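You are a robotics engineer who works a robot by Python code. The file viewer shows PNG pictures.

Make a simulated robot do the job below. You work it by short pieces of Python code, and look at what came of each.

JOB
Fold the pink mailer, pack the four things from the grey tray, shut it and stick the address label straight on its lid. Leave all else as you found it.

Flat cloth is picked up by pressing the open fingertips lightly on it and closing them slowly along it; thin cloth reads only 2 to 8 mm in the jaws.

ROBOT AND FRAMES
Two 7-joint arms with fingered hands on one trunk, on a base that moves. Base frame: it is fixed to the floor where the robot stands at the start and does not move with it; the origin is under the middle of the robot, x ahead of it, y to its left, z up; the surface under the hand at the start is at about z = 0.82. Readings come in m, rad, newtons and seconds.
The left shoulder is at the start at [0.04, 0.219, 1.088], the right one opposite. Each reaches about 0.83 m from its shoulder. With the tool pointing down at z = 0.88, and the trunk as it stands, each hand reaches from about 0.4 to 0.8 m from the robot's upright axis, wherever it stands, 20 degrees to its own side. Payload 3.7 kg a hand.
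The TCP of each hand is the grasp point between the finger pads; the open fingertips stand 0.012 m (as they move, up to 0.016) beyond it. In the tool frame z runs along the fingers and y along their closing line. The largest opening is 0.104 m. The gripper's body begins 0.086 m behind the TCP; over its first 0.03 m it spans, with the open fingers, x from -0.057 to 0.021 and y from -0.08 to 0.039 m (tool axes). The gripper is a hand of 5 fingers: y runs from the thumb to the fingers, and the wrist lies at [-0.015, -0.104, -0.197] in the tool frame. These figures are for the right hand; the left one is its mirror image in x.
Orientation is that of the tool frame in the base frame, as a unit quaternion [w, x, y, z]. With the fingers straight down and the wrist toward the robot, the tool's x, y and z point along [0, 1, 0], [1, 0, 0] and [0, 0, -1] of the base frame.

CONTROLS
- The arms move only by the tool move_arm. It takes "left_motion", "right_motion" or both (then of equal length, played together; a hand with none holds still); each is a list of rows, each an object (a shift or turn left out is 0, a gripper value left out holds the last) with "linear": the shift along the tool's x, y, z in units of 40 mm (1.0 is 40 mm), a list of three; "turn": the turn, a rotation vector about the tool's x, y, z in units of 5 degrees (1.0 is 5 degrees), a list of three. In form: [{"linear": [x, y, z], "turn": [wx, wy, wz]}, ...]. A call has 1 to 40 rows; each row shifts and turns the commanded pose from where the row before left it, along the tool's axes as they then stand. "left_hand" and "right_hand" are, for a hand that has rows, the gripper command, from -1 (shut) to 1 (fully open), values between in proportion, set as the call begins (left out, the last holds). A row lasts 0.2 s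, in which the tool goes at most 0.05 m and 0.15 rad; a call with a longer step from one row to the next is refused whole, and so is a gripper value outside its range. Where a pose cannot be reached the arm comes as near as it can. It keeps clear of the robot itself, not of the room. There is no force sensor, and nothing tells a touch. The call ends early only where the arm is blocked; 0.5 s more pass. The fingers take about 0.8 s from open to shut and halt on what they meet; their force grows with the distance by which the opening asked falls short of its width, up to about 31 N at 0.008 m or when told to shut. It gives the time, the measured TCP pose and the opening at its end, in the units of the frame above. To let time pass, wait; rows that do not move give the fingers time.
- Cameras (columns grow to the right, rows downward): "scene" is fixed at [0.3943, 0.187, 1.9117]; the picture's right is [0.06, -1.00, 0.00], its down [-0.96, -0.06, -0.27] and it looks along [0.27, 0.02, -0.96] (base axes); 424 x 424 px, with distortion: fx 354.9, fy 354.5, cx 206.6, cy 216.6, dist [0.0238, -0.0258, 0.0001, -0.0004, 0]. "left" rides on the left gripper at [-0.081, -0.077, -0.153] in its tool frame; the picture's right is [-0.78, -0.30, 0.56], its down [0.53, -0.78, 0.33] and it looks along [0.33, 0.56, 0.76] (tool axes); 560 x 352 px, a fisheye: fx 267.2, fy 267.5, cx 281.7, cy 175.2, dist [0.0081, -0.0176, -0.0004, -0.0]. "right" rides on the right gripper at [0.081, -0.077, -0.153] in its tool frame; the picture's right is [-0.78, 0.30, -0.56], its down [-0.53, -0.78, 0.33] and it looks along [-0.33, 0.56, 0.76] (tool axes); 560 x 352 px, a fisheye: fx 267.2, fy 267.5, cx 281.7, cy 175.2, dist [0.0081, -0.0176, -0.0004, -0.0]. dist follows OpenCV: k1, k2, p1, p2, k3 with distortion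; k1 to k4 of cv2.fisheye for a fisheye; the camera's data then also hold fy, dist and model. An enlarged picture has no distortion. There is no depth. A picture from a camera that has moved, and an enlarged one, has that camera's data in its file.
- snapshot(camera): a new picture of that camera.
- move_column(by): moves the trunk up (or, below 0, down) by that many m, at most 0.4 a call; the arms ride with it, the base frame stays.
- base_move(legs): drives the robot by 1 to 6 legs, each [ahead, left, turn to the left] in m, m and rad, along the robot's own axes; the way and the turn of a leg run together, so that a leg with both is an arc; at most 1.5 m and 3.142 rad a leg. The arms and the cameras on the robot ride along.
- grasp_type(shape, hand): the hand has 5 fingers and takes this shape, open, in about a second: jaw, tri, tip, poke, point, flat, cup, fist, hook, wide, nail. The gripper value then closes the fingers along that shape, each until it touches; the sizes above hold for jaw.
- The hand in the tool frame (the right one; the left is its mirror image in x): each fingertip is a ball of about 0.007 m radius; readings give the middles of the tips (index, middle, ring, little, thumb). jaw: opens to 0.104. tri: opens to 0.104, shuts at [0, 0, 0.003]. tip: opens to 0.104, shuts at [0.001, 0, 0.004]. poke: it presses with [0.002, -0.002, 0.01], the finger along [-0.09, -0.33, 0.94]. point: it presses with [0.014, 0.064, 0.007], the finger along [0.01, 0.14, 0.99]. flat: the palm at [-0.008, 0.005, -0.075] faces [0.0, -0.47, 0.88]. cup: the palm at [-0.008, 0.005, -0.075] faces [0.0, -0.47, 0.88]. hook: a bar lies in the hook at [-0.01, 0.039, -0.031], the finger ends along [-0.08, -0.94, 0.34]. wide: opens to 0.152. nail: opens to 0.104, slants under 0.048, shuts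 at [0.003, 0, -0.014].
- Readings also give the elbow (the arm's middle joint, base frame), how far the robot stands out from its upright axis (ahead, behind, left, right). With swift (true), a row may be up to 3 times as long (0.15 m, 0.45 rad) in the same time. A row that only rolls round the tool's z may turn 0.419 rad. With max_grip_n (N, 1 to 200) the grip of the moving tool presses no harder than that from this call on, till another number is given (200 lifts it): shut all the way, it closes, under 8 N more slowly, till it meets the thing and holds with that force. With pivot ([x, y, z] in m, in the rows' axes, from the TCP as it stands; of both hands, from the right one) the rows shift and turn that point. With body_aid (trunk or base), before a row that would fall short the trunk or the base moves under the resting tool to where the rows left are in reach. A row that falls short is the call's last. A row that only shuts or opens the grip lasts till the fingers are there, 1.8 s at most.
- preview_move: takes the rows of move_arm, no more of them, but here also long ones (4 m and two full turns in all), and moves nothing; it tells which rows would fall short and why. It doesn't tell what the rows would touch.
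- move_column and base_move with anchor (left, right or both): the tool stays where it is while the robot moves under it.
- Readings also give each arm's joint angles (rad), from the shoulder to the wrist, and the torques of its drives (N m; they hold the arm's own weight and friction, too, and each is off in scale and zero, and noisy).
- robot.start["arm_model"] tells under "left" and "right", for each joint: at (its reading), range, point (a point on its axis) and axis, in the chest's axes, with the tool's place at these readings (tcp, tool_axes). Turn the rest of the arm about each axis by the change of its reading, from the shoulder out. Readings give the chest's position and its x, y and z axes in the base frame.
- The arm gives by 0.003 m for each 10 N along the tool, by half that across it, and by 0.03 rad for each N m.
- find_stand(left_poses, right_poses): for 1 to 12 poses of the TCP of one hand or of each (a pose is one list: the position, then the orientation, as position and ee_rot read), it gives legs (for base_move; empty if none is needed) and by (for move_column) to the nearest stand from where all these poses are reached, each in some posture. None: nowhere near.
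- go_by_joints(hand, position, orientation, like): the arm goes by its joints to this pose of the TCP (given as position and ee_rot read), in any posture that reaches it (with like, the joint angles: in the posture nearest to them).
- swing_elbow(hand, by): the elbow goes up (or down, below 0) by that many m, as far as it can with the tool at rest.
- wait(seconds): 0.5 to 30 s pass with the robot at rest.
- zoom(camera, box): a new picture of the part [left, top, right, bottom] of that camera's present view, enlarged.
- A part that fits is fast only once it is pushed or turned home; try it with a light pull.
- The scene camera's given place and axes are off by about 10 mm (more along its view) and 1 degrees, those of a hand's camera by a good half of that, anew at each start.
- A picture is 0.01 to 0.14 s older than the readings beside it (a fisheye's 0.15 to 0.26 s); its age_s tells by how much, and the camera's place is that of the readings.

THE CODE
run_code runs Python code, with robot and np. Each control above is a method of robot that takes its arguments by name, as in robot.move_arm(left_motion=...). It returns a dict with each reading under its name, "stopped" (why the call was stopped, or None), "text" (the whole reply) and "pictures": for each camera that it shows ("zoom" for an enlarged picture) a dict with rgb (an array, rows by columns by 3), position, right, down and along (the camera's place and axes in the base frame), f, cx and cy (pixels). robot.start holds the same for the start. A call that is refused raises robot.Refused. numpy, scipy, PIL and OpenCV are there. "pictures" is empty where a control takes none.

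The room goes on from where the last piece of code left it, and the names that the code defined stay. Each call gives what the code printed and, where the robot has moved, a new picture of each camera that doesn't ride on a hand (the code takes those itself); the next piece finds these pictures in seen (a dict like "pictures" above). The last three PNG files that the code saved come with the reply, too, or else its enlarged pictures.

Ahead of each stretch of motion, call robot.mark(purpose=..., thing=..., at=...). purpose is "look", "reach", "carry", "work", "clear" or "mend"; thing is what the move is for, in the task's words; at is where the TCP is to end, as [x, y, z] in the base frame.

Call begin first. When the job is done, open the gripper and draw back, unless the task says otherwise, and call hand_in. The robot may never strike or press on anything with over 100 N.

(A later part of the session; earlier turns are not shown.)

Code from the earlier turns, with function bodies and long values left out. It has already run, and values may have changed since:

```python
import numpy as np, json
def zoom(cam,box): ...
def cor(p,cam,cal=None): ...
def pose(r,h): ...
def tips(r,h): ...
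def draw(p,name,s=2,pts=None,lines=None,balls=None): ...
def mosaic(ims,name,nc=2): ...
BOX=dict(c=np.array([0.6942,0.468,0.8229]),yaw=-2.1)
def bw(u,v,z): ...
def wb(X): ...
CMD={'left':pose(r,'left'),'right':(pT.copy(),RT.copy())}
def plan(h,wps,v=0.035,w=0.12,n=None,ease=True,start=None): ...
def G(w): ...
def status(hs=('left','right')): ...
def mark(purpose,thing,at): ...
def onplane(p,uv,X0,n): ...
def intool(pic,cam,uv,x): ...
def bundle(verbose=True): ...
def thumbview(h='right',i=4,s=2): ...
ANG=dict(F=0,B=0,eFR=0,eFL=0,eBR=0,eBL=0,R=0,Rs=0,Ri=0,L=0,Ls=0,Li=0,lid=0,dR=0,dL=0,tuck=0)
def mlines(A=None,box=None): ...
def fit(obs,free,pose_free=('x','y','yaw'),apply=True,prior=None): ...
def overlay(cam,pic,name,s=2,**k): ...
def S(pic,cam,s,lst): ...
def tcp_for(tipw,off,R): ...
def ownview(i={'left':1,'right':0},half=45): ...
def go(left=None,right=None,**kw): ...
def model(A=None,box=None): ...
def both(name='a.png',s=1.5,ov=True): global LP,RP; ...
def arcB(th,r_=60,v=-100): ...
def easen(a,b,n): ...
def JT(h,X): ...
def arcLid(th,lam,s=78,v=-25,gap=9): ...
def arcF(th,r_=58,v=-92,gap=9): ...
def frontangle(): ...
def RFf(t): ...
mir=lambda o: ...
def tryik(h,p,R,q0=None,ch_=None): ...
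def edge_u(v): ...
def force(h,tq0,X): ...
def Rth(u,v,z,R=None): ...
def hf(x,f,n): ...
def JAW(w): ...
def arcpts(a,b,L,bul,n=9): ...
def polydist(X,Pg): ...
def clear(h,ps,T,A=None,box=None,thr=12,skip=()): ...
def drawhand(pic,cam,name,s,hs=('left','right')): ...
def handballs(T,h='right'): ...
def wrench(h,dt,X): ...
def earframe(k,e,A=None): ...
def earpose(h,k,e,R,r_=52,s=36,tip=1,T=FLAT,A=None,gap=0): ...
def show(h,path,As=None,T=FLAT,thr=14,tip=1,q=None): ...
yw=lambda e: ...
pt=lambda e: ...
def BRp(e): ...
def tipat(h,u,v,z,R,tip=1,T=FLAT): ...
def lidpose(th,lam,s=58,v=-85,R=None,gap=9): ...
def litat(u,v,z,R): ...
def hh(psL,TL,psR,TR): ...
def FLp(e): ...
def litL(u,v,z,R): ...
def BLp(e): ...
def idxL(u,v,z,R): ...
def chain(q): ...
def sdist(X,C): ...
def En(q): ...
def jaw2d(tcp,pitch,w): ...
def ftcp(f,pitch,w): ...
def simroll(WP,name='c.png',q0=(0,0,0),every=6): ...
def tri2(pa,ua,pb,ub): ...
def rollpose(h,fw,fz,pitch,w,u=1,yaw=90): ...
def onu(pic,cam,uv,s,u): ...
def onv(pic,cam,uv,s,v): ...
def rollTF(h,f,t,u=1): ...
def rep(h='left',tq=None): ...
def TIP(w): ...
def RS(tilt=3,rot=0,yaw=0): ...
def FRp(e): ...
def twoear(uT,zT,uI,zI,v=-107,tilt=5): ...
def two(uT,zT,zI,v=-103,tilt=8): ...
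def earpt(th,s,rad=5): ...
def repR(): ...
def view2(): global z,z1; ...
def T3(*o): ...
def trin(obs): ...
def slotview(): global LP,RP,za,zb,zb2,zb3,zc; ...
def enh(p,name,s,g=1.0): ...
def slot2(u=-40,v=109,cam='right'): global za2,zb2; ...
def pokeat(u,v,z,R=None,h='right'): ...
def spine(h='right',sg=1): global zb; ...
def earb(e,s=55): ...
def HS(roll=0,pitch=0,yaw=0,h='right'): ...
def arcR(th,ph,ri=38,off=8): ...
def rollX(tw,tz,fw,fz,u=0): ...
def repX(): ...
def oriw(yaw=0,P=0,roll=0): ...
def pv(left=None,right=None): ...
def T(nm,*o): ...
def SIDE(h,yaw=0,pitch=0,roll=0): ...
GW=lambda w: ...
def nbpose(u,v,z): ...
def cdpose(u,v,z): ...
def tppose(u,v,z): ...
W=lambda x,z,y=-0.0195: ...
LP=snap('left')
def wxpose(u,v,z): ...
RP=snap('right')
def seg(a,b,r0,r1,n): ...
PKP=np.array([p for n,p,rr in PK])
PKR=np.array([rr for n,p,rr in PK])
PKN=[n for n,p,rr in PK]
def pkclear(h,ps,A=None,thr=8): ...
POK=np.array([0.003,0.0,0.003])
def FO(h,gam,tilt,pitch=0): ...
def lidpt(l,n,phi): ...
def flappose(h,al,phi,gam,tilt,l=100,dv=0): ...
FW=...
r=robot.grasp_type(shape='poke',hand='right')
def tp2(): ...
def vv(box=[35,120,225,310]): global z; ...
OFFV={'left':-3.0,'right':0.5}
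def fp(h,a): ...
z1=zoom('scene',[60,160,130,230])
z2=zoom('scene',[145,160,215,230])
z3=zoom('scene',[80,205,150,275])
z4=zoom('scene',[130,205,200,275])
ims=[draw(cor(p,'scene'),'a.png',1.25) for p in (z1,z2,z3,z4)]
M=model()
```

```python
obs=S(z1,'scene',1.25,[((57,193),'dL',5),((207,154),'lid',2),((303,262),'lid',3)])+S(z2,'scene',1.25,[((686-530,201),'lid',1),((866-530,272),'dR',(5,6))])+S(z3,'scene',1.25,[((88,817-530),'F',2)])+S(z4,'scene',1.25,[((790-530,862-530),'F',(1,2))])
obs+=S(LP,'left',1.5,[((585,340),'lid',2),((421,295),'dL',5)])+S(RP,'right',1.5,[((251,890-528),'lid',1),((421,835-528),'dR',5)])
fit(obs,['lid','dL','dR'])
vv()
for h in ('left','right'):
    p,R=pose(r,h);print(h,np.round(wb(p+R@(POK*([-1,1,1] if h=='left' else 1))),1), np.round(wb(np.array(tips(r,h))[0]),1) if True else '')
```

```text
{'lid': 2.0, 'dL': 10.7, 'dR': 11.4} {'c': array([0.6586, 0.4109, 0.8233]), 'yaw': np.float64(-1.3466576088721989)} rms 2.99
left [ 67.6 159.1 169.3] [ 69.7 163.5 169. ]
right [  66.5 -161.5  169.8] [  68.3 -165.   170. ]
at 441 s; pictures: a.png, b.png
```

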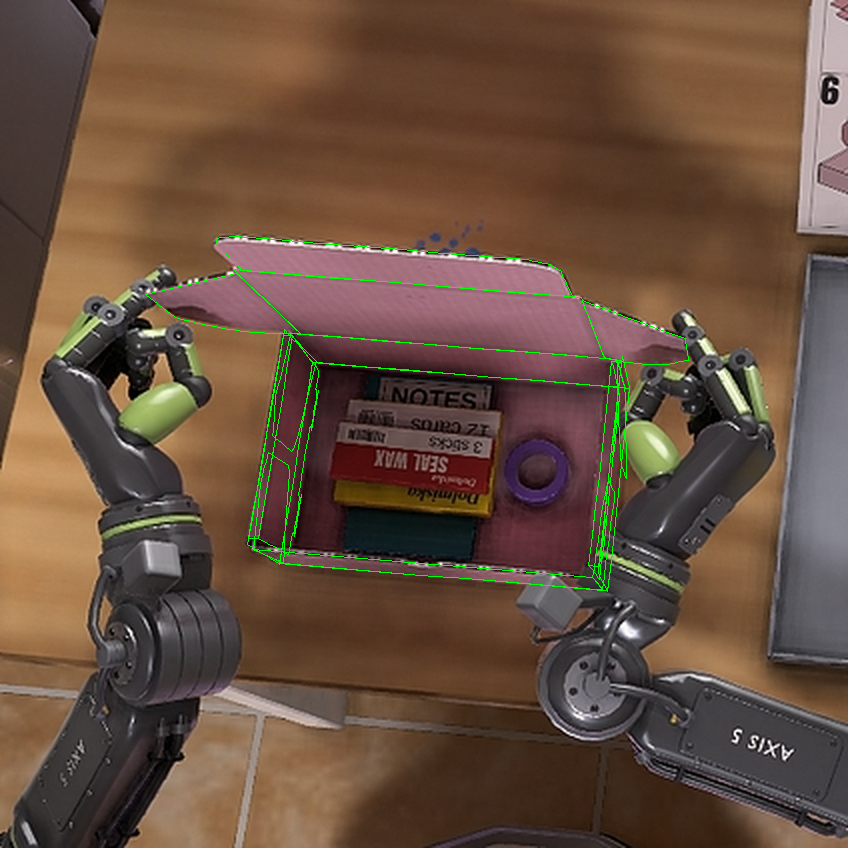

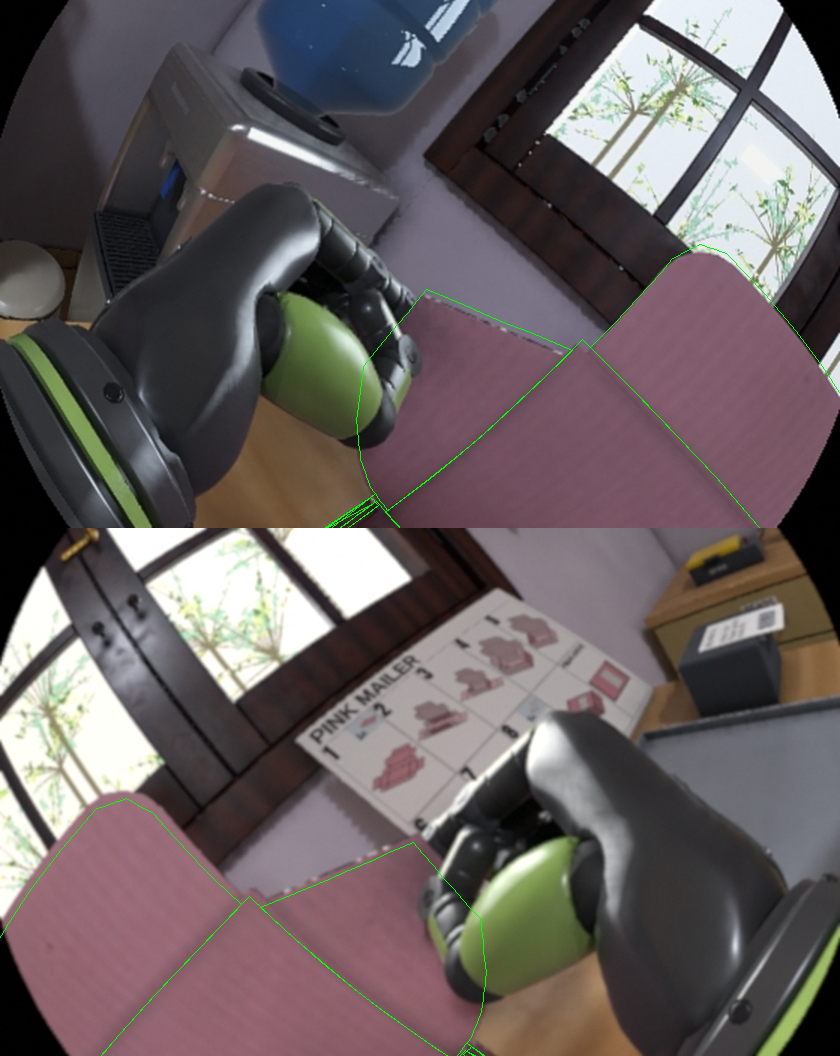

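```python
OFFV={'left':-11.0,'right':-6.5}
W=[(28,3.3,19,16,98,-2),(50,4,25,18,98,-2)]
for h in ('left','right'):
    print(h,'cmd',np.round(wb(CMD[h][0]+CMD[h][1]@(POK*([-1,1,1] if h=='left' else 1))),1),[np.round(wb(p+R@(POK*([-1,1,1] if h=='left' else 1))),1) for p,R in [fp(h,a) for a in W]])
L_=plan('left',[fp('left',a) for a in W],n=9);R_=plan('right',[fp('right',a) for a in W],n=9)
print(pv(L_,R_))
import inspect
```

```text
left cmd [ 67.7 154.8 168.8] [array([ 50.4, 148.6, 169.3]), array([ 30.5, 133.3, 167.7])]
right cmd [  67.8 -159.7  168.8] [array([  50.4, -153.1,  169.3]), array([  30.5, -137.8,  167.7])]
every row is in reach
at 441 s; pictures: scene
```

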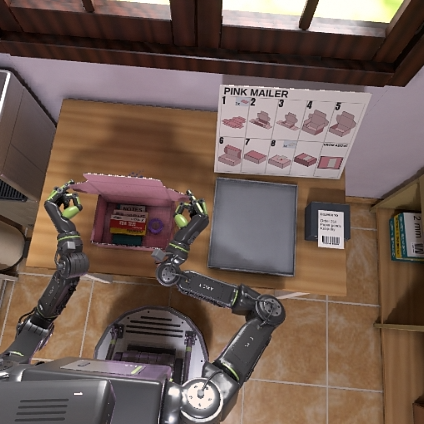

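```python
W=[(28,1.5,19,16,98,-4.5),(50,2,25,18,98,-4)]
W2=[(75,6,42,21,98,-2),(95,10,55,24,98,-2),(95,30,55,25,98,-2),(95,51,55,27,98,-2)]
L_=plan('left',[fp('left',a) for a in W+W2],n=30);R_=plan('right',[fp('right',a) for a in W+W2],n=30)
print(pv(L_,R_))
for a in W+W2:
    A=dict(dL=a[0],dR=a[0],lid=a[1]-1.3)
    print(a,[pkclear(h,flappose(h,*a[:5],-2),A) for h in('left','right')])
```

```text
every row is in reach
(28, 1.5, 19, 16, 98, -4.5) ['dL/idx:-1 dL/idxT:3', 'dR/idx:-1 dR/idxT:3']
(50, 2, 25, 18, 98, -4) ['dL/idxT:-1 dL/idx:0', 'dR/idxT:-1 dR/idx:0']
(75, 6, 42, 21, 98, -2) ['dL/idxT:-1 dL/idx:8 dL/th:8', 'dR/idxT:-1 dR/idx:8 dR/th:8']
(95, 10, 55, 24, 98, -2) ['dL/idxT:-1', 'dR/idxT:-1']
(95, 30, 55, 25, 98, -2) ['dL/idxT:-1', 'dR/idxT:-1']
(95, 51, 55, 27, 98, -2) ['dL/idxT:-1 dL/th:8', 'dR/idxT:-1 dR/th:8']
at 441 s; pictures: scene
```

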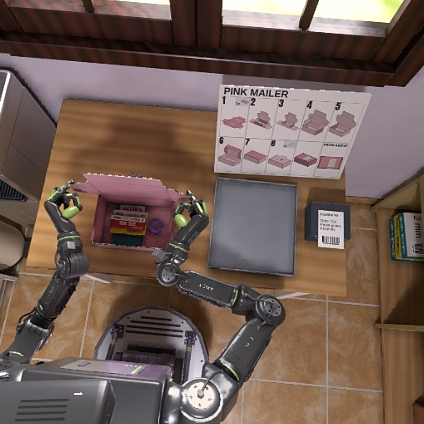

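```python
L_=plan('left',[fp('left',a) for a in W],n=9);R_=plan('right',[fp('right',a) for a in W],n=9)
mark('work','fold the dust flaps of the pink mailer',R_[-1][0])
go(L_,R_)
ANG.update(dL=50,dR=50,lid=0.7)
vv()
```

```text
t 443.6
left box [ 31.3 134.4 166. ] err mm [ 0.2  0.9 -0.7] deg [-0.2  0.1 -0.3] w 0.0 q [ 0.21  0.32 -0.47  2.3  -0.7  -1.09  2.06] tq [8.93, 0.63, 0.7, 3.77, -0.25, 1.22, -0.13]
right box [  29.  -138.4  168.7] err mm [-2.1 -0.4  2. ] deg [ 0.   0.1 -0.1] w 0.0001 q [ 0.78  0.61 -1.17  2.25 -0.64 -1.59  2.54] tq [10.65, 0.37, 3.76, 3.58, -0.94, 0.97, 0.09]
at 444 s; pictures: scene, a.png, b.png
```

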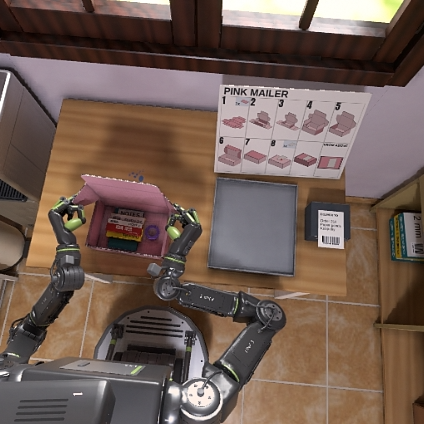

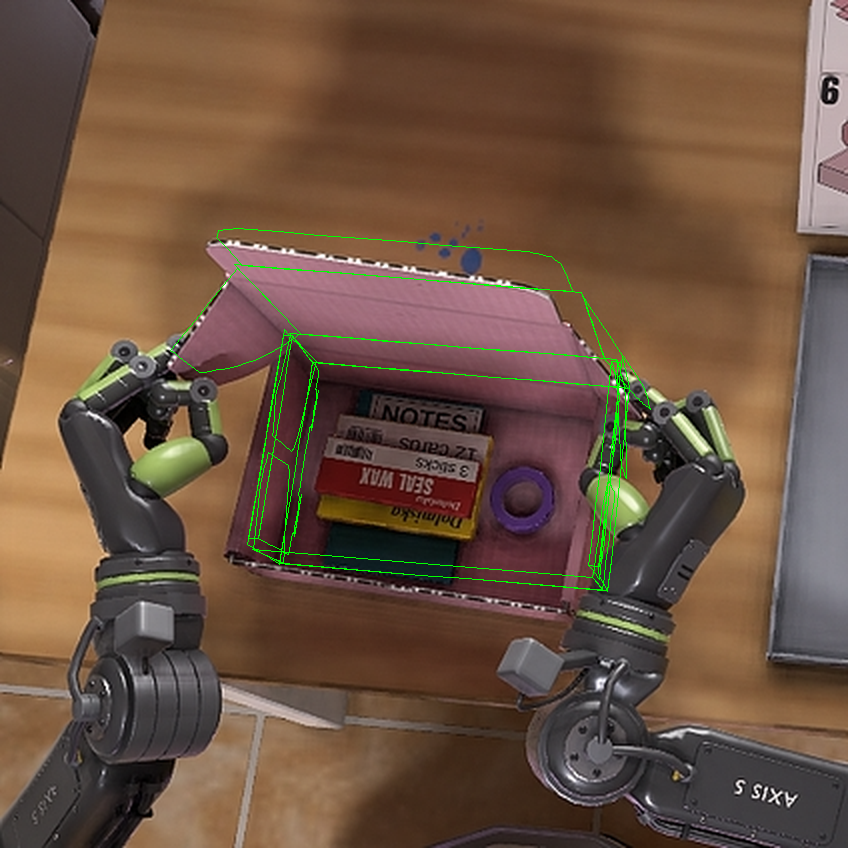

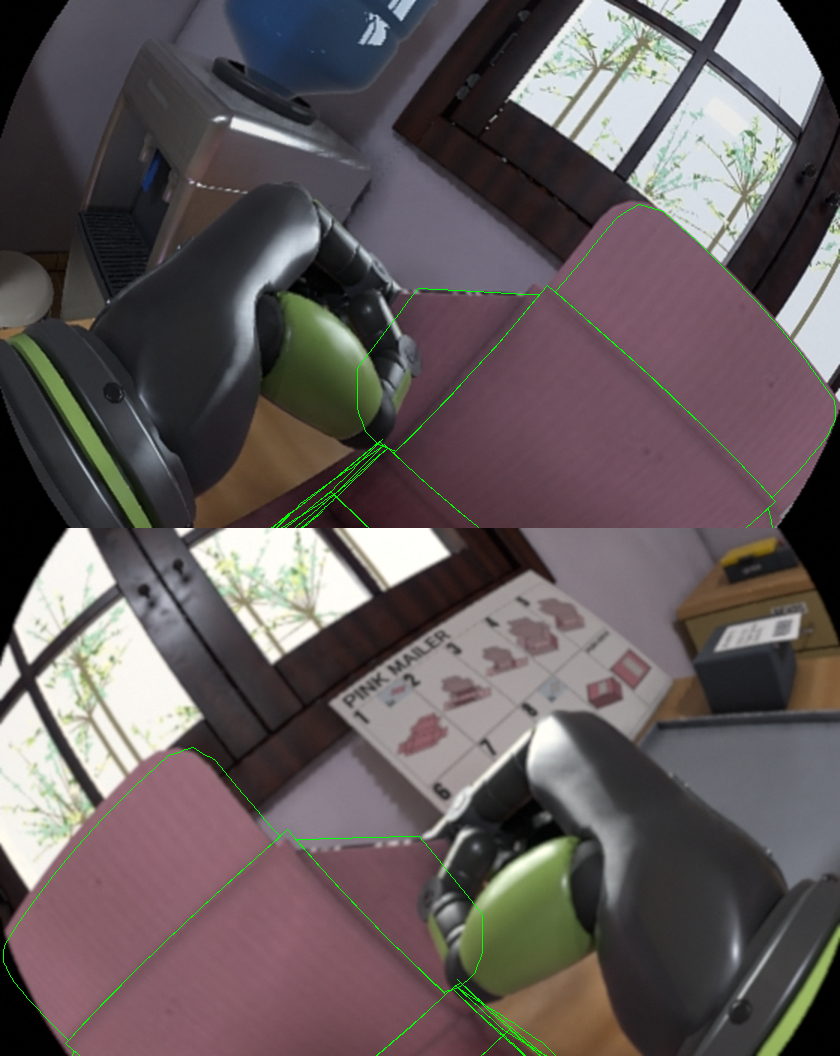

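```python
z1=zoom('scene',[60,165,130,235]);z2=zoom('scene',[135,170,205,240]);z3=zoom('scene',[70,205,140,275]);z4=zoom('scene',[120,210,190,280])
ims=[draw(cor(p,'scene'),'a.png',1.25) for p in (z1,z2,z3,z4)]
mosaic(ims,'a.png',2)
both('b.png',1.5,False)
for h in ('left','right'):
    p,R=pose(r,h);print(h,np.round(wb(p+R@(POK*([-1,1,1] if h=='left' else 1))),1), np.round(wb(np.array(tips(r,h))[0]),1))
```

```text
left [ 34.  132.2 168.5] [ 33.  131.7 167.9]
right [  31.7 -136.2  171.2] [  26.4 -131.2  171.1]
at 444 s; pictures: a.png, b.png
```

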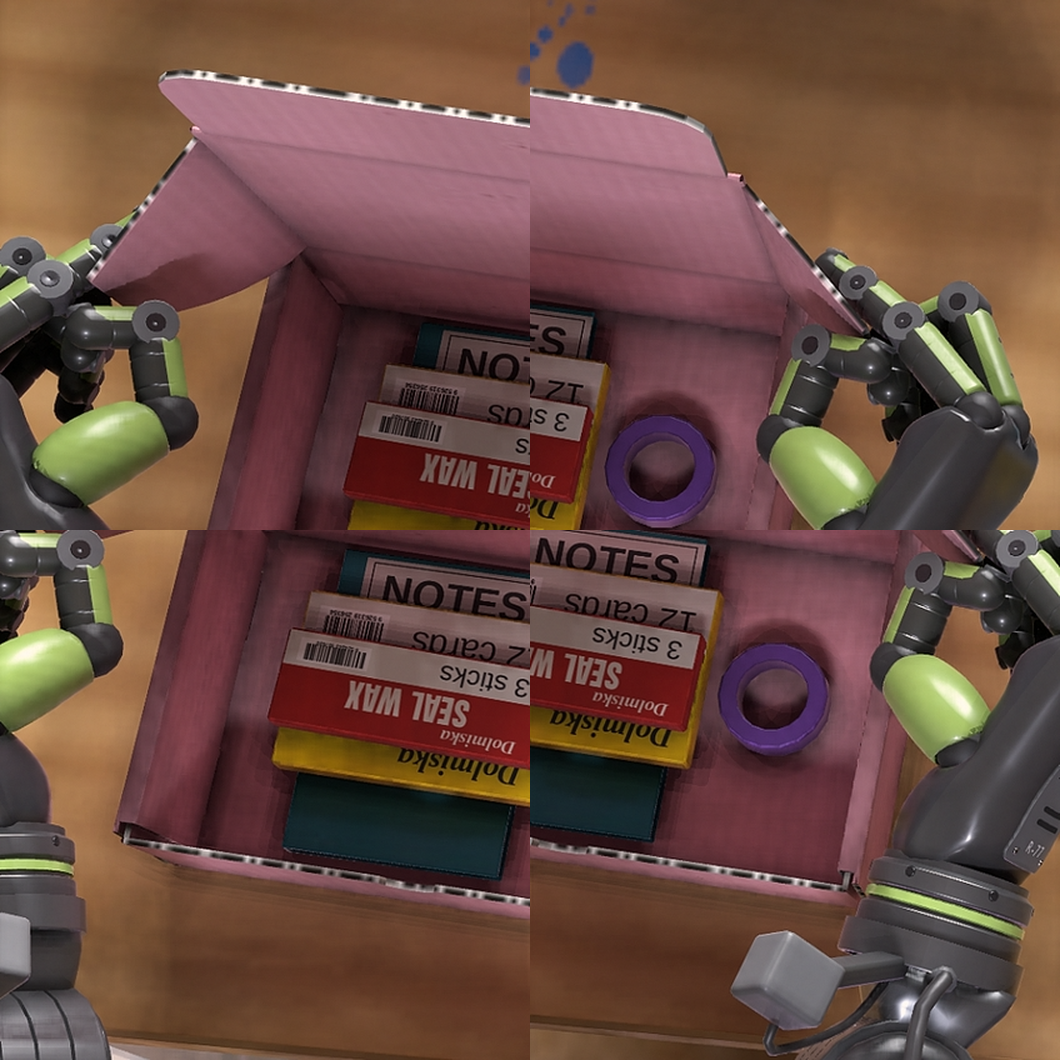

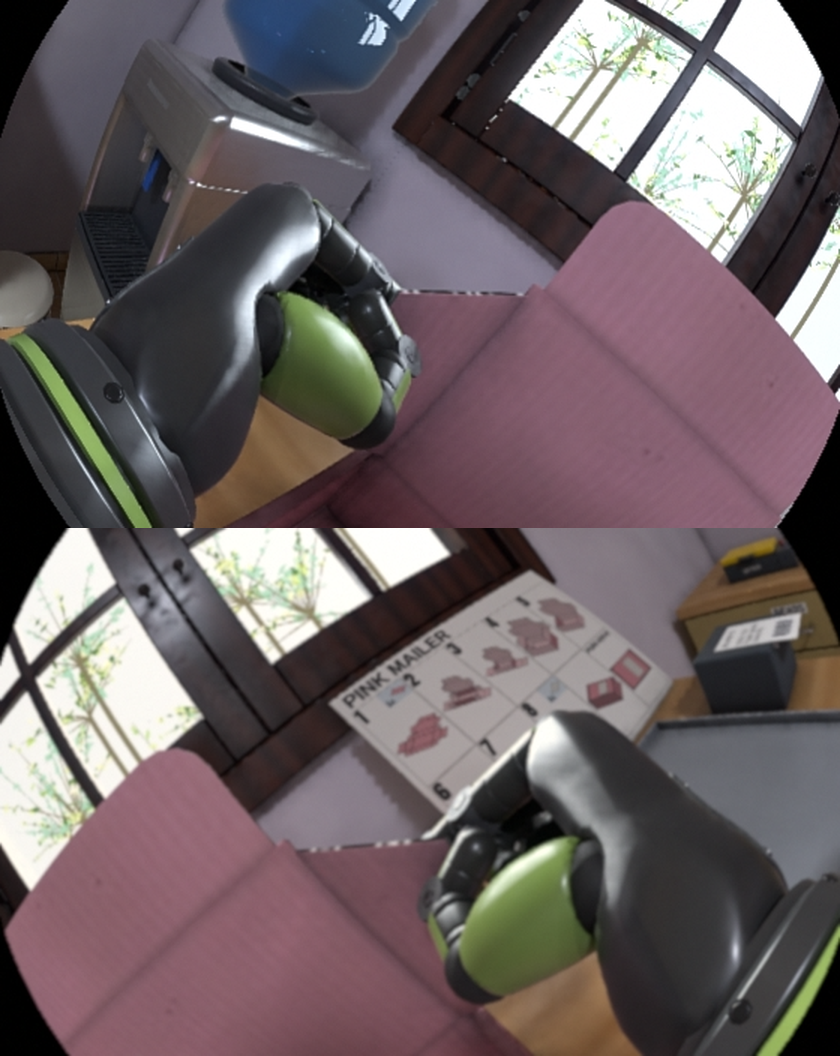

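```python
obs=S(z1,'scene',1.25,[((90,279),'dL',5),((193,129),'lid',2),((301,252),'lid',3)])+S(z2,'scene',1.25,[((742-530,177),'lid',1),((865-530,333),'dR',5)])+S(z3,'scene',1.25,[((124,838-530),'F',2)])+S(z4,'scene',1.25,[((849-530,888-530),'F',1)])
obs+=S(LP,'left',1.5,[((535,284),'lid',2),((405,291),'dL',(5,6))])+S(RP,'right',1.5,[((287,841-528),'lid',1),((435,838-528),'dR',(5,6))])
fit(obs,['lid','dL','dR'])
z=zoom('scene',[35,130,225,320]);overlay('scene',z,'a.png',2)
def pk():
    for h in ('left','right'):
        p,R=pose(r,h);pc,Rc=CMD[h];k=POK*([-1,1,1] if h=='left' else 1)
        print(h,'cmd',np.round(wb(pc+Rc@k),1),'meas',np.round(wb(p+R@k),1),'tip', np.round(wb(np.array(tips(r,h))[0]),1))
pk()
M=model();print(np.round(wb(M['dL'][5])),np.round(wb(M['dR'][5])))
```

```text
{'lid': -0.2, 'dL': 57.1, 'dR': 40.1} {'c': array([0.641 , 0.4204, 0.8233]), 'yaw': np.float64(-5.245982890590041)} rms 1.61
left cmd [ 43.2 125.5 169.2] meas [ 43.3 126.4 168.5] tip [ 42.3 125.8 167.9]
right cmd [  61.4 -141.   169.2] meas [  59.3 -141.6  171.2] tip [  53.6 -136.9  171.1]
[ 18. 139. 186.] [  30. -154.  187.]
at 444 s; pictures: a.png
```

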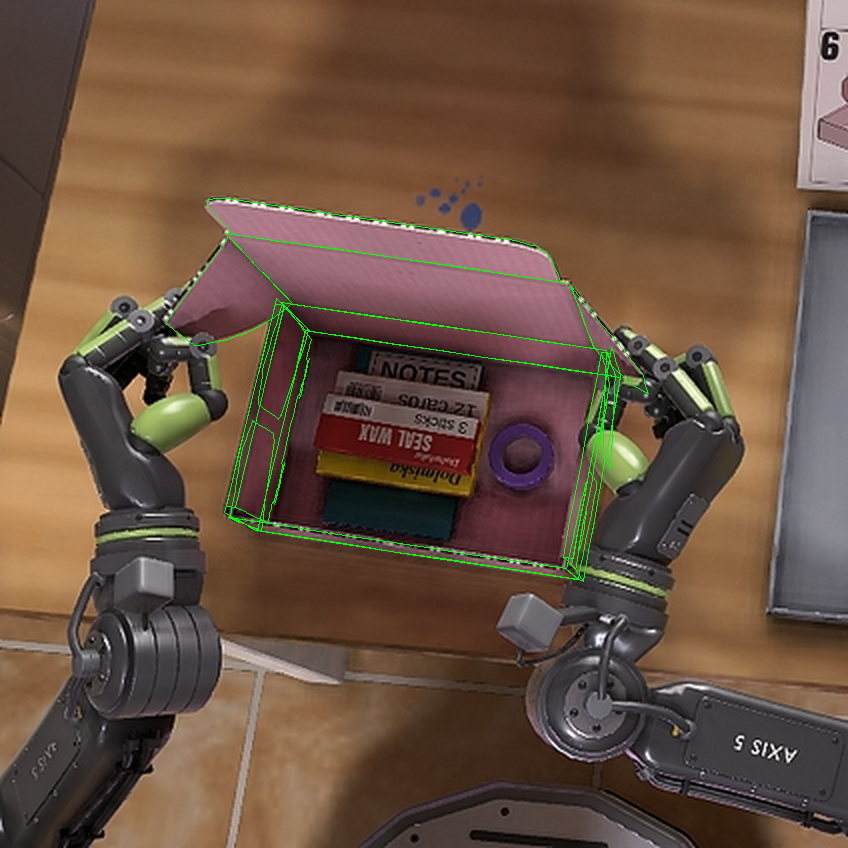

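```python
print(set(PKN))
for nm in ('idx','idxT','th','thT'):
    I=[i for i in range(len(PKN)) if PKN[i]==nm]
    if I: print(nm,np.round(PKP[I]*1000).tolist(),np.round(PKR[I]*1000).tolist())
for h in('left','right'):
    print(h,pkclear(h,pose(r,h),thr=15))
    p,R=pose(r,h);X=p+(PKP*([-1,1,1] if h=='left' else 1))@R.T
    for nm in ('idx','idxT','th'):
        I=[i for i in range(len(PKN)) if PKN[i]==nm];print(' ',nm,np.round([wb(x) for x in X[I]]).tolist())
    print('  tips',np.round([wb(x) for x in np.array(tips(r,h))]).tolist())
```

```text
{'idx', 'mid', 'palm', 'cam', 'idxT', 'ring', 'wrist', 'th', 'lit'}
idx [[4.0, 5.0, -11.0], [5.0, 9.0, -19.0], [5.0, 12.0, -28.0], [6.0, 16.0, -36.0], [6.0, 16.0, -36.0], [7.0, 20.0, -47.0], [8.0, 23.0, -58.0], [8.0, 26.0, -69.0], [9.0, 30.0, -80.0]] [7.0, 7.0, 8.0, 8.0, 8.0, 8.0, 9.0, 10.0, 10.0]
idxT [[3.0, 0.0, 3.0]] [6.0]
th [[15.0, 2.0, -37.0], [16.0, -8.0, -30.0], [16.0, -18.0, -23.0], [16.0, -18.0, -23.0], [15.0, -26.0, -32.0], [15.0, -35.0, -41.0], [14.0, -43.0, -50.0], [14.0, -43.0, -50.0], [11.0, -37.0, -66.0], [8.0, -31.0, -83.0], [5.0, -25.0, -99.0]] [7.0, 8.0, 8.0, 8.0, 9.0, 10.0, 10.0, 13.0, 14.0, 16.0, 17.0]
left dL/idxT:-5 dL/idx:-4 dL/mid:-1 dL/th:3 dL/ring:8
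  idx [[32.0, 135.0, 173.0], [26.0, 141.0, 175.0], [19.0, 147.0, 178.0], [13.0, 153.0, 181.0], [13.0, 153.0, 181.0], [4.0, 160.0, 184.0], [-5.0, 166.0, 187.0], [-14.0, 173.0, 190.0], [-23.0, 180.0, 193.0]]
  idxT [[43.0, 126.0, 168.0]]
  th [[7.0, 138.0, 186.0], [10.0, 127.0, 182.0], [13.0, 115.0, 179.0], [13.0, 115.0, 179.0], [1.0, 111.0, 178.0], [-10.0, 107.0, 176.0], [-22.0, 103.0, 174.0], [-22.0, 103.0, 174.0], [-35.0, 115.0, 175.0], [-48.0, 127.0, 176.0], [-61.0, 139.0, 177.0]]
  tips [[42.0, 126.0, 168.0], [-5.0, 144.0, 163.0], [-14.0, 148.0, 148.0], [-20.0, 153.0, 135.0], [1.0, 137.0, 175.0]]
right dR/th:-1 dR/mid:3 dR/idx:5 dR/idxT:7 dR/ring:10
  idx [[49.0, -152.0, 175.0], [44.0, -159.0, 178.0], [38.0, -165.0, 181.0], [33.0, -172.0, 184.0], [33.0, -172.0, 184.0], [25.0, -180.0, 187.0], [17.0, -187.0, 190.0], [9.0, -195.0, 193.0], [1.0, -203.0, 196.0]]
  idxT [[59.0, -142.0, 171.0]]
  th [[25.0, -158.0, 188.0], [26.0, -146.0, 185.0], [28.0, -135.0, 182.0], [28.0, -135.0, 182.0], [16.0, -132.0, 180.0], [4.0, -129.0, 178.0], [-8.0, -127.0, 177.0], [-8.0, -127.0, 177.0], [-19.0, -140.0, 178.0], [-31.0, -154.0, 179.0], [-42.0, -167.0, 180.0]]
  tips [[54.0, -137.0, 171.0], [14.0, -165.0, 165.0], [5.0, -172.0, 151.0], [-1.0, -176.0, 139.0], [19.0, -158.0, 180.0]]
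at 444 s; pictures: none, as the robot has not moved
```

```python
def ft(h,al,phi,gam,tilt,rr,dv,l=97,du=0):
    a=np.radians(al);sg=1 if h=='left' else -1
    n=rr*np.sin(a)-7*np.cos(a);v=105+rr*np.cos(a)+7*np.sin(a)
    u,z_=lidpt(l,n,phi);return pokeat(u+du,sg*(v+dv),z_,FO(h,gam,tilt),h)
WL=[ft('left',66,1,28,19,38,-5.5),ft('left',80,2,42,21,40,-6),ft('left',93,4,55,24,41,-6.5)]
WR=[ft('right',57,1,29,19,36,0,du=3),ft('right',77,2,42,21,39,-3),ft('right',93,4,55,24,41,-4.5)]
k=lambda h:POK*([-1,1,1] if h=='left' else 1)
for h,Wp in(('left',WL),('right',WR)): print([np.round(wb(p+R@k(h)),1).tolist() for p,R in Wp])
L_=plan('left',WL,n=10);R_=plan('right',WR,n=10)
L2=plan('left',WL+[ft('left',93,30,55,25,41,-6.5),ft('left',93,51,55,27,41,-6.5)],n=24);R2=plan('right',WR+[ft('right',93,30,55,25,41,-4.5),ft('right',93,51,55,27,41,-4.5)],n=24)
print(pv(L2,R2))
for ph in (4,30,45,51):
    print(ph,[pkclear(h,ft(h,93,ph,55,25,41,0),dict(dL=93,dR=93,lid=ph-1.3),12) for h in('left','right')])
```

```text
[[39.8, 121.4, 168.9], [31.8, 112.8, 168.1], [25.4, 103.3, 166.4]]
[[48.3, -130.5, 169.0], [33.6, -117.6, 168.2], [25.4, -105.3, 166.4]]
every row is in reach
4 ['dL/idxT:0 dL/th:5 dL/idx:12', 'dR/idxT:0 dR/th:5 dR/idx:12']
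30 ['dL/idxT:0 dL/th:6 dL/idx:12', 'dR/idxT:0 dR/th:6 dR/idx:12']
45 ['dL/idxT:0 dL/th:6 dL/idx:11', 'dR/idxT:0 dR/th:6 dR/idx:11']
51 ['dL/idxT:0 dL/th:5 dL/idx:11', 'dR/idxT:0 dR/th:5 dR/idx:11']
at 444 s; pictures: scene
```

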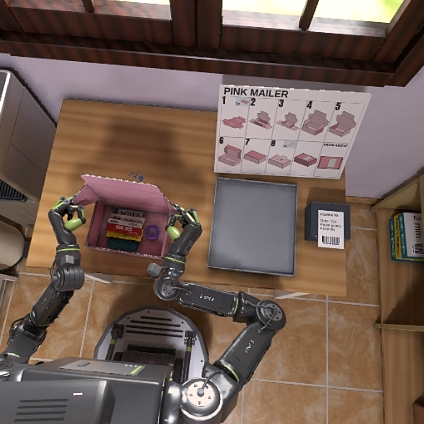

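```python
WL=[ft('left',66,0.5,28,19,37,-5.5),ft('left',80,1,42,21,38,-6),ft('left',93,1.5,55,24,39,-6.5)]
WR=[ft('right',57,0.5,29,19,36,0,du=3),ft('right',77,1,42,21,37,-3,du=1),ft('right',93,1.5,55,24,39,-4.5)]
L_=plan('left',WL,n=10);R_=plan('right',WR,n=10)
mark('work','fold the dust flaps of the pink mailer',R_[-1][0])
go(L_,R_)
ANG.update(dL=92,dR=92,lid=0.2)
vv([35,130,225,320]);pk()
```

```text
t 446.6
left box [ 29.7 110.4 165.7] err mm [-0.1  3.5 -1. ] deg [-0.2 -0.2 -0. ] w 0.0 q [ 0.38  0.86 -0.43  2.31  0.25 -0.81  1.91] tq [9.66, 3.88, 3.4, 2.51, -0.43, 0.77, -0.16]
right box [  27.1 -108.4  167.9] err mm [-2.7  0.5  1.2] deg [ 0.1 -0.3  0.1] w 0.0001 q [ 0.88  0.82 -1.11  2.39 -0.14 -1.22  2.41] tq [10.24, 2.57, 5.15, 2.78, -1.07, 0.76, 0.14]
left cmd [ 31.5 103.4 168.4] meas [ 31.4 106.9 167.5] tip [ 30.3 107.  167.4]
right cmd [  31.5 -105.4  168.4] meas [  28.8 -105.   169.7] tip [  24.1 -103.1  168.1]
at 447 s; pictures: scene, a.png, b.png
```

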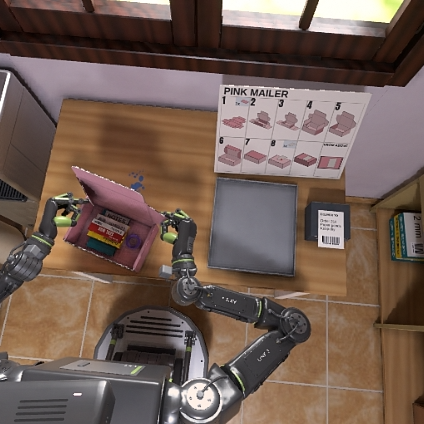

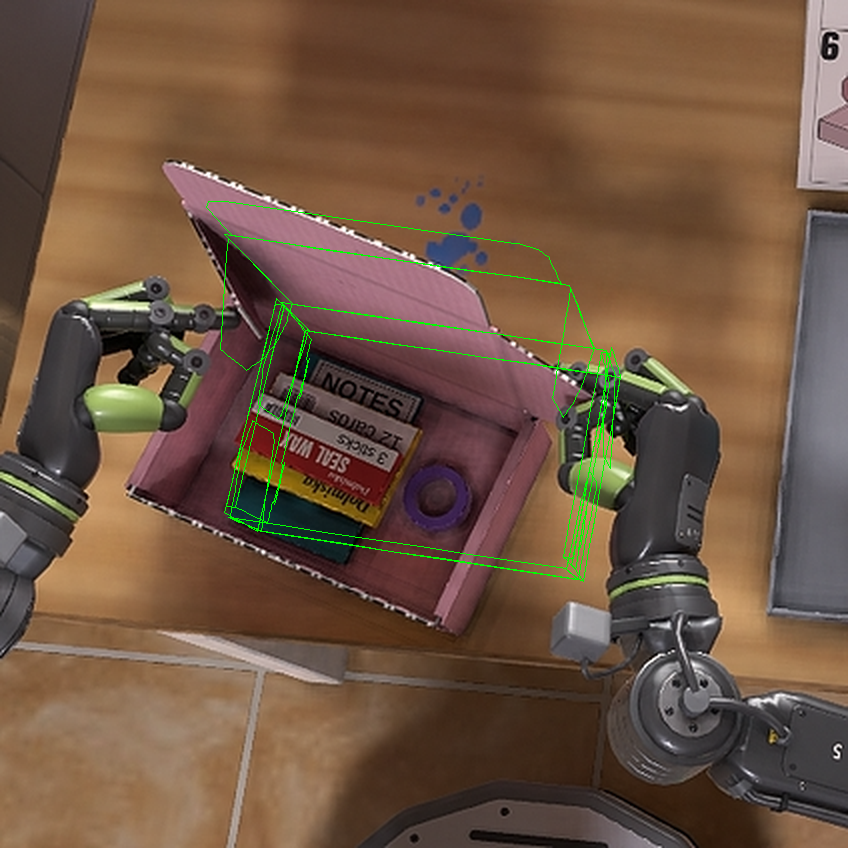

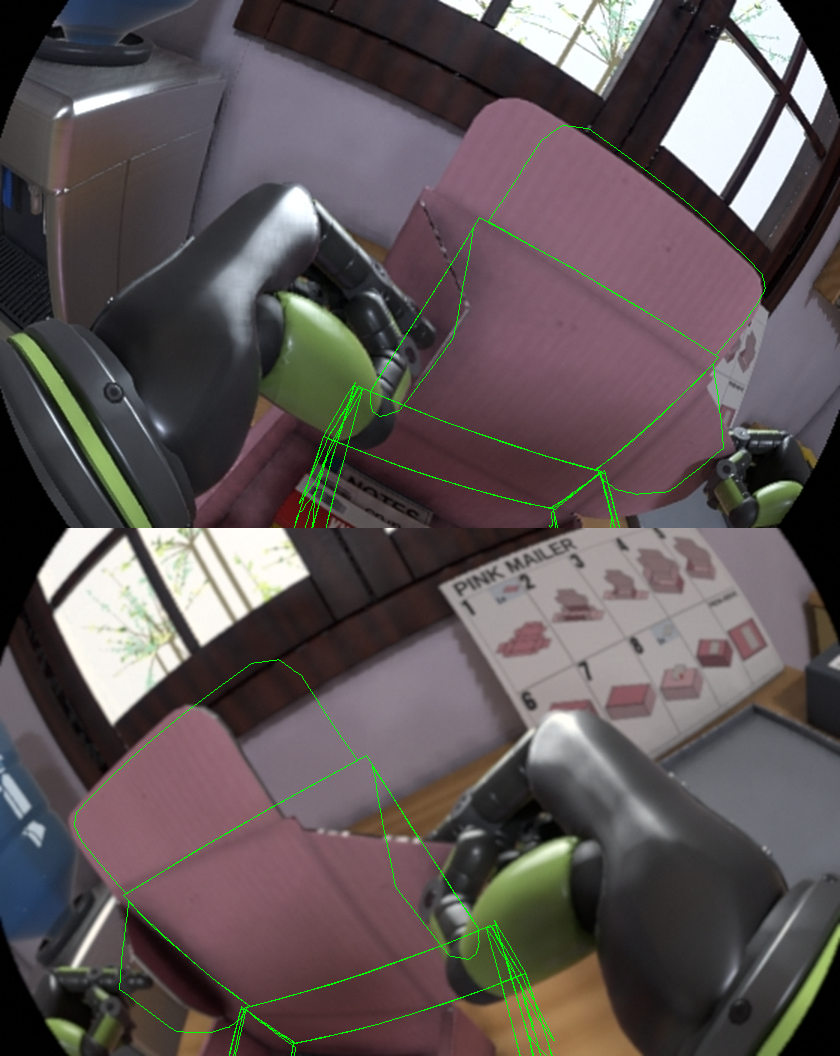

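```python
z1=zoom('scene',[55,155,125,225]);z2=zoom('scene',[125,180,195,250]);z3=zoom('scene',[50,205,120,275]);z4=zoom('scene',[110,215,180,285])
ims=[draw(cor(p,'scene'),'a.png',1.25) for p in (z1,z2,z3,z4)]
mosaic(ims,'a.png',2)
both('b.png',1.5,False)
```

```text
at 447 s; pictures: a.png, b.png
```

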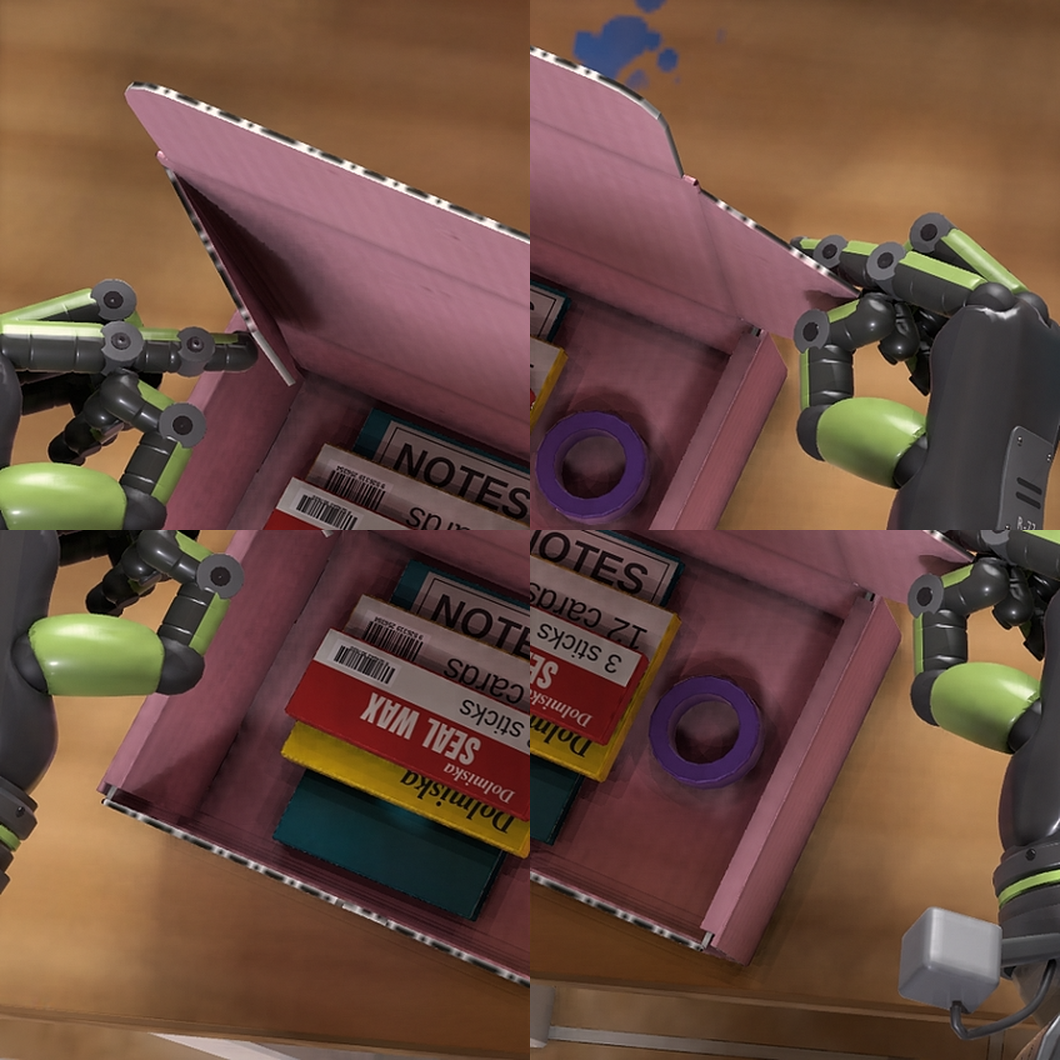

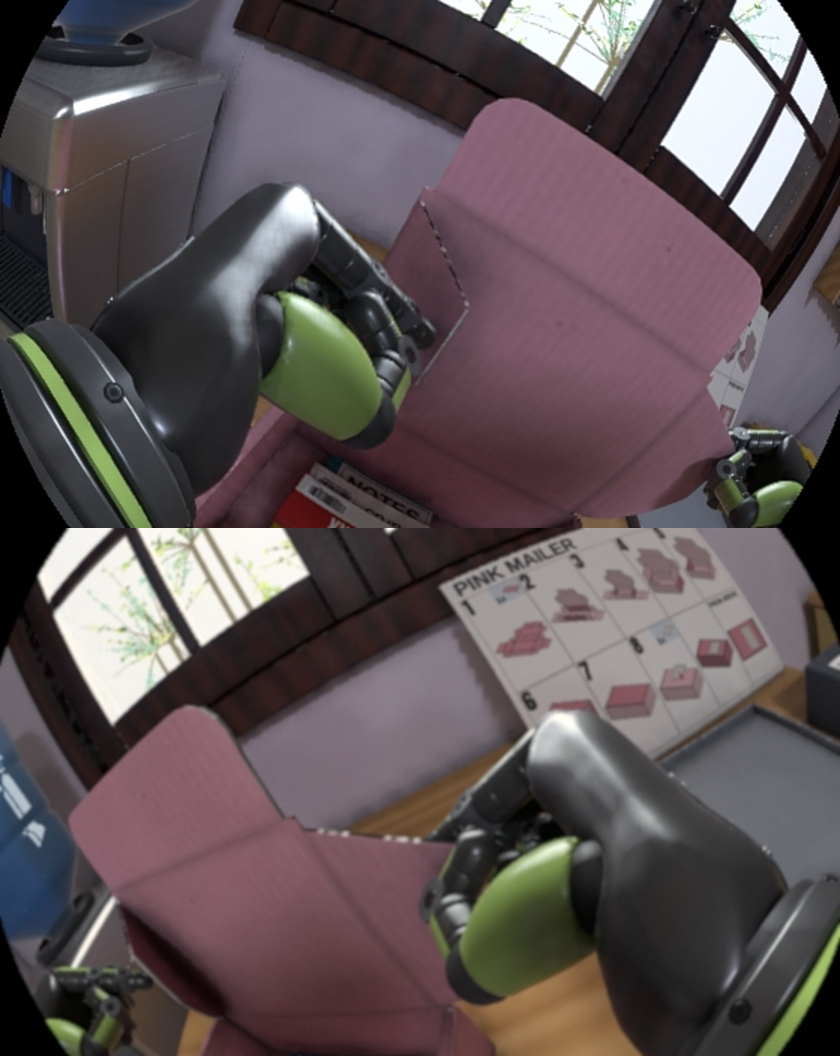

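```python
BOX['yaw']=-24;BOX['c'][:2]=[0.63,0.45];ANG.update(dL=125,dR=20)
obs=S(z1,'scene',1.25,[((160,154),'lid',2),((293,383),'dL',4)])+S(z2,'scene',1.25,[((695-530,181),'lid',1),((856-530,295),'dR',5)])+S(z3,'scene',1.25,[((106,800-530),'F',2)])+S(z4,'scene',1.25,[((706-530,949-530),'F',1)])
obs+=S(LP,'left',1.5,[((427,187),'lid',2),((469,306),'dL',5)])+S(RP,'right',1.5,[((295,817-528),'lid',1),((425,839-528),'dR',(5,6))])
fit(obs,['lid','dL','dR'])
z=zoom('scene',[35,130,225,320]);overlay('scene',z,'a.png',2);both('b.png',1.5,True)
pk()
M=model();print(np.round(wb(M['dL'][5])),np.round(wb(M['dR'][5])))
print([np.round(bw(u,v,0),3) for u,v in((-75,-117),(-75,117),(75,117),(75,-117))])
for h in('left','right'):
    print(h,pkclear(h,pose(r,h),thr=15),np.round([wb(x) for x in np.array(tips(r,h))]).tolist())
```

```text
{'lid': -7.0, 'dL': 142.4, 'dR': 6.3} {'c': array([0.622 , 0.4758, 0.8233]), 'yaw': np.float64(-18.955249834367994)} rms 2.01
left cmd [ 42.1  61.7 168.4] meas [ 41.2  65.1 167.5] tip [ 40.1  64.9 167.4]
right cmd [  91.6 -141.2  168.4] meas [  88.9 -141.4  169.7] tip [  83.9 -140.7  168.1]
[ 46.  55. 191.] [  78. -168.  188.]
[array([0.513, 0.39 , 0.823]), array([0.589, 0.611, 0.823]), array([0.731, 0.562, 0.823]), array([0.655, 0.341, 0.823])]
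left dL/idxT:1 dL/idx:13 [[40.0, 65.0, 167.0], [1.0, 97.0, 172.0], [-9.0, 105.0, 160.0], [-16.0, 113.0, 149.0], [7.0, 88.0, 184.0]]
right dR/th:0 dR/idx:2 dR/idxT:2 dR/mid:3 dR/ring:12 [[84.0, -141.0, 168.0], [68.0, -188.0, 174.0], [64.0, -201.0, 162.0], [60.0, -210.0, 152.0], [70.0, -178.0, 186.0]]
at 447 s; pictures: a.png, b.png
```

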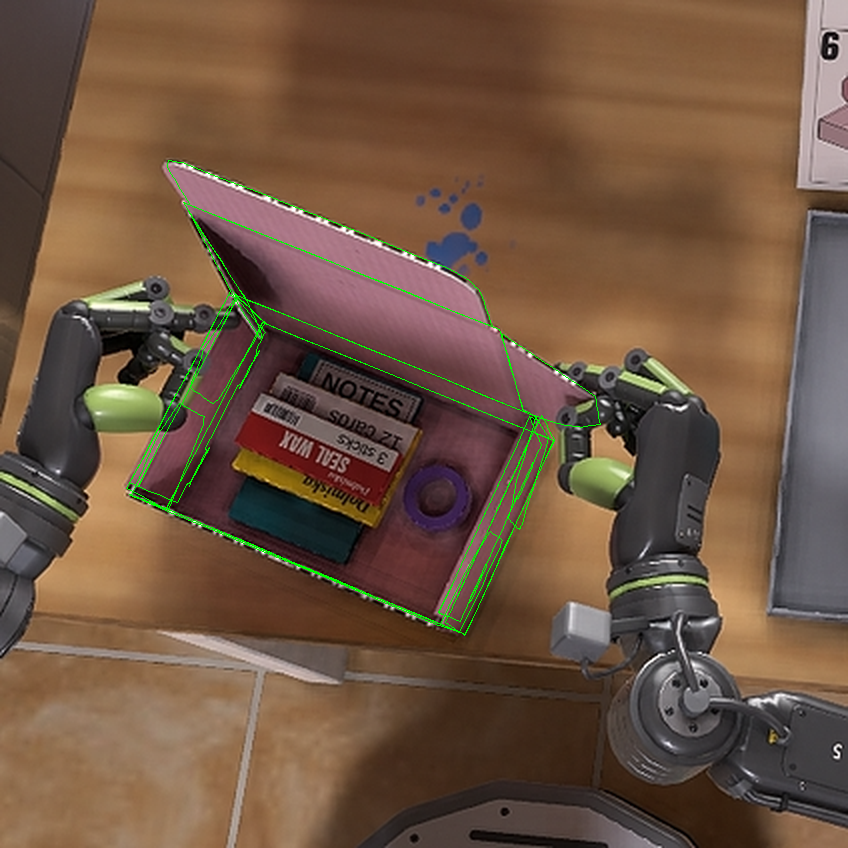

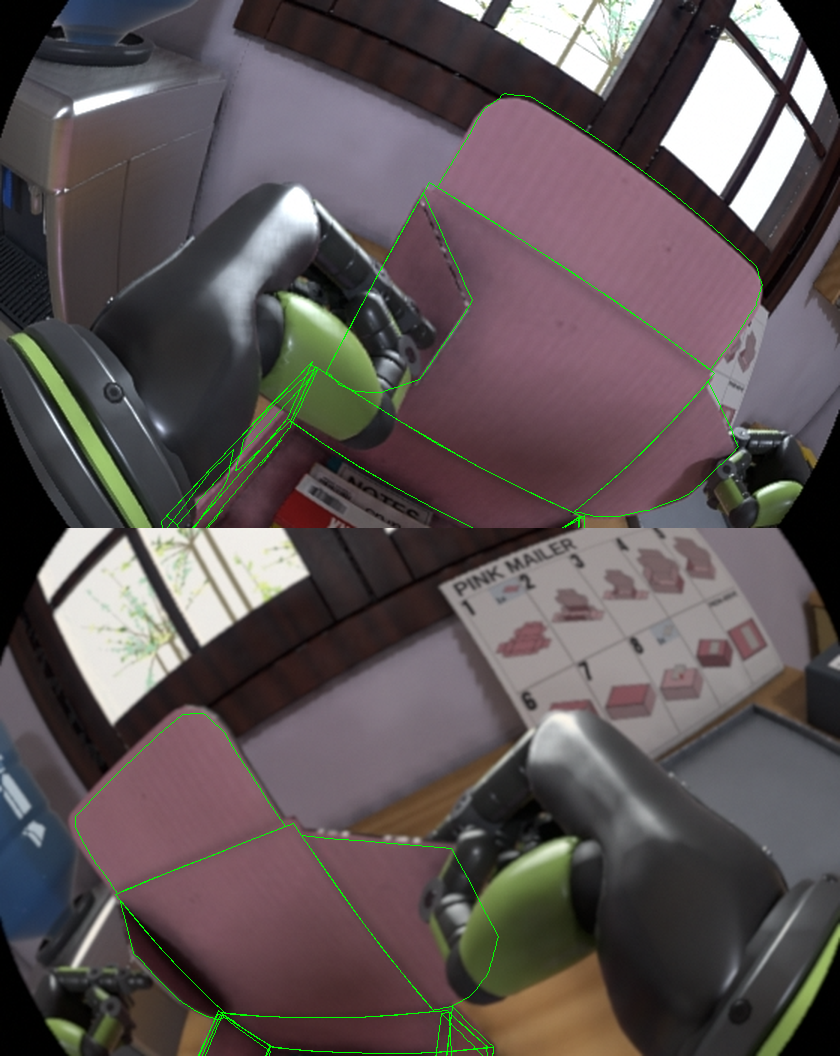

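```python
A0=dict(dL=77,dR=18)
for pit in (45,55,65):
  for u0 in (-25,-35):
    Rg=FO('left',0,0,pit);g=(bw(u0,113,58),Rg)
    print(pit,u0,'open',clear('left',g,JAW(0.045),A0,thr=14),'| wrist',np.round(g[0]+Rg@[0.015,-0.104,-0.197],3))
Rg=FO('left',0,0,55);g=(bw(-30,113,58),Rg);pre=(bw(-55,122,140),Rg)
print('pre',clear('left',pre,JAW(0.104),A0,thr=30))
Lw=[pokeat(24,98,166,FO('left',36,20,5),'left'),pokeat(0,135,163,FO('left',24,12,22),'left'),pre]
for w_,al in zip(Lw,(97,77,77)): print(pkclear('left',w_,dict(dL=al),15))
L_=plan('left',Lw+[g],w=0.135)
print(len(L_),pv(L_,None))
```

```text
45 -25 open  | wrist [0.459 0.541 1.01 ]
45 -35 open  | wrist [0.45  0.544 1.01 ]
55 -25 open  | wrist [0.483 0.533 1.034]
55 -35 open  | wrist [0.473 0.536 1.034]
65 -25 open  | wrist [0.51  0.524 1.054]
65 -35 open  | wrist [0.5   0.527 1.054]
pre 
dL/idxT:-7 dL/idx:4


15 left hand would fall short: row 7, 8, 9 (row 7: joint 4 at its end (1 is at the shoulder); short by 0.007 m and 0.052 rad; another posture of the arm reaches the last pose; with body_aid the robot looks for a place from which the rows are in reach)
at 447 s; pictures: scene
```

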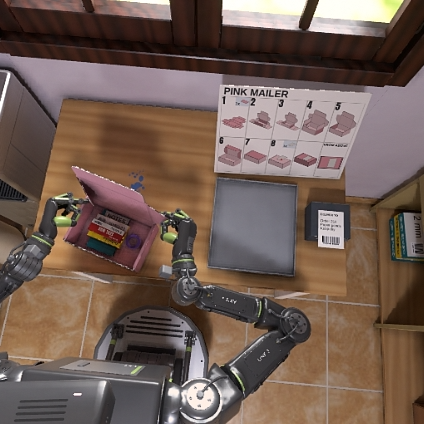

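```python
SH={'left':np.array([0.22,0.62,1.09]),'right':np.array([0.205,0.18,1.09])}
def wd(h,ps): return round(float(np.linalg.norm(ps[0]+ps[1]@[0.015 if h=='left' else -0.015,-0.104,-0.197]-SH[h])),3)
print(wd('left',CMD['left']),[wd('left',p) for p in L_])
Rg=FO('left',0,0,58);g=(bw(-28,113,58),Rg);pre=(bw(-42,118,135),FO('left',0,0,60))
print('pre',clear('left',pre,JAW(0.104),A0,thr=30),wd('left',pre),wd('left',g),clear('left',g,JAW(0.045),A0,thr=25))
Lw=[pokeat(22,100,166,FO('left',34,18,14),'left'),pokeat(3,136,163,FO('left',20,10,36),'left'),pre]
for w_,al in zip(Lw,(95,77,77)): print(pkclear('left',w_,dict(dL=al),15),wd('left',w_))
L_=plan('left',Lw,w=0.135)
print([wd('left',p) for p in L_]);print([pkclear('left',p,dict(dL=77),10) for p in L_[4:]])
print(len(L_),pv(L_+plan('left',[g],start=pre),None))
```

```text
0.282 [0.28, 0.276, 0.266, 0.252, 0.24, 0.23, 0.223, 0.219, 0.221, 0.23, 0.247, 0.251, 0.26, 0.271, 0.277]
pre  0.275 0.286 L/midT:17 eFL/idxT:17 Li/thT:20 F/litT:22 Ls/idxT:22
dL/idxT:-7 dL/idx:4 0.259
 0.244
 0.275
[0.276, 0.263, 0.252, 0.245, 0.243, 0.245, 0.251, 0.257, 0.265, 0.272, 0.275]
['', '', '', '', '', '', '']
11 every row is in reach
at 447 s; pictures: scene
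```

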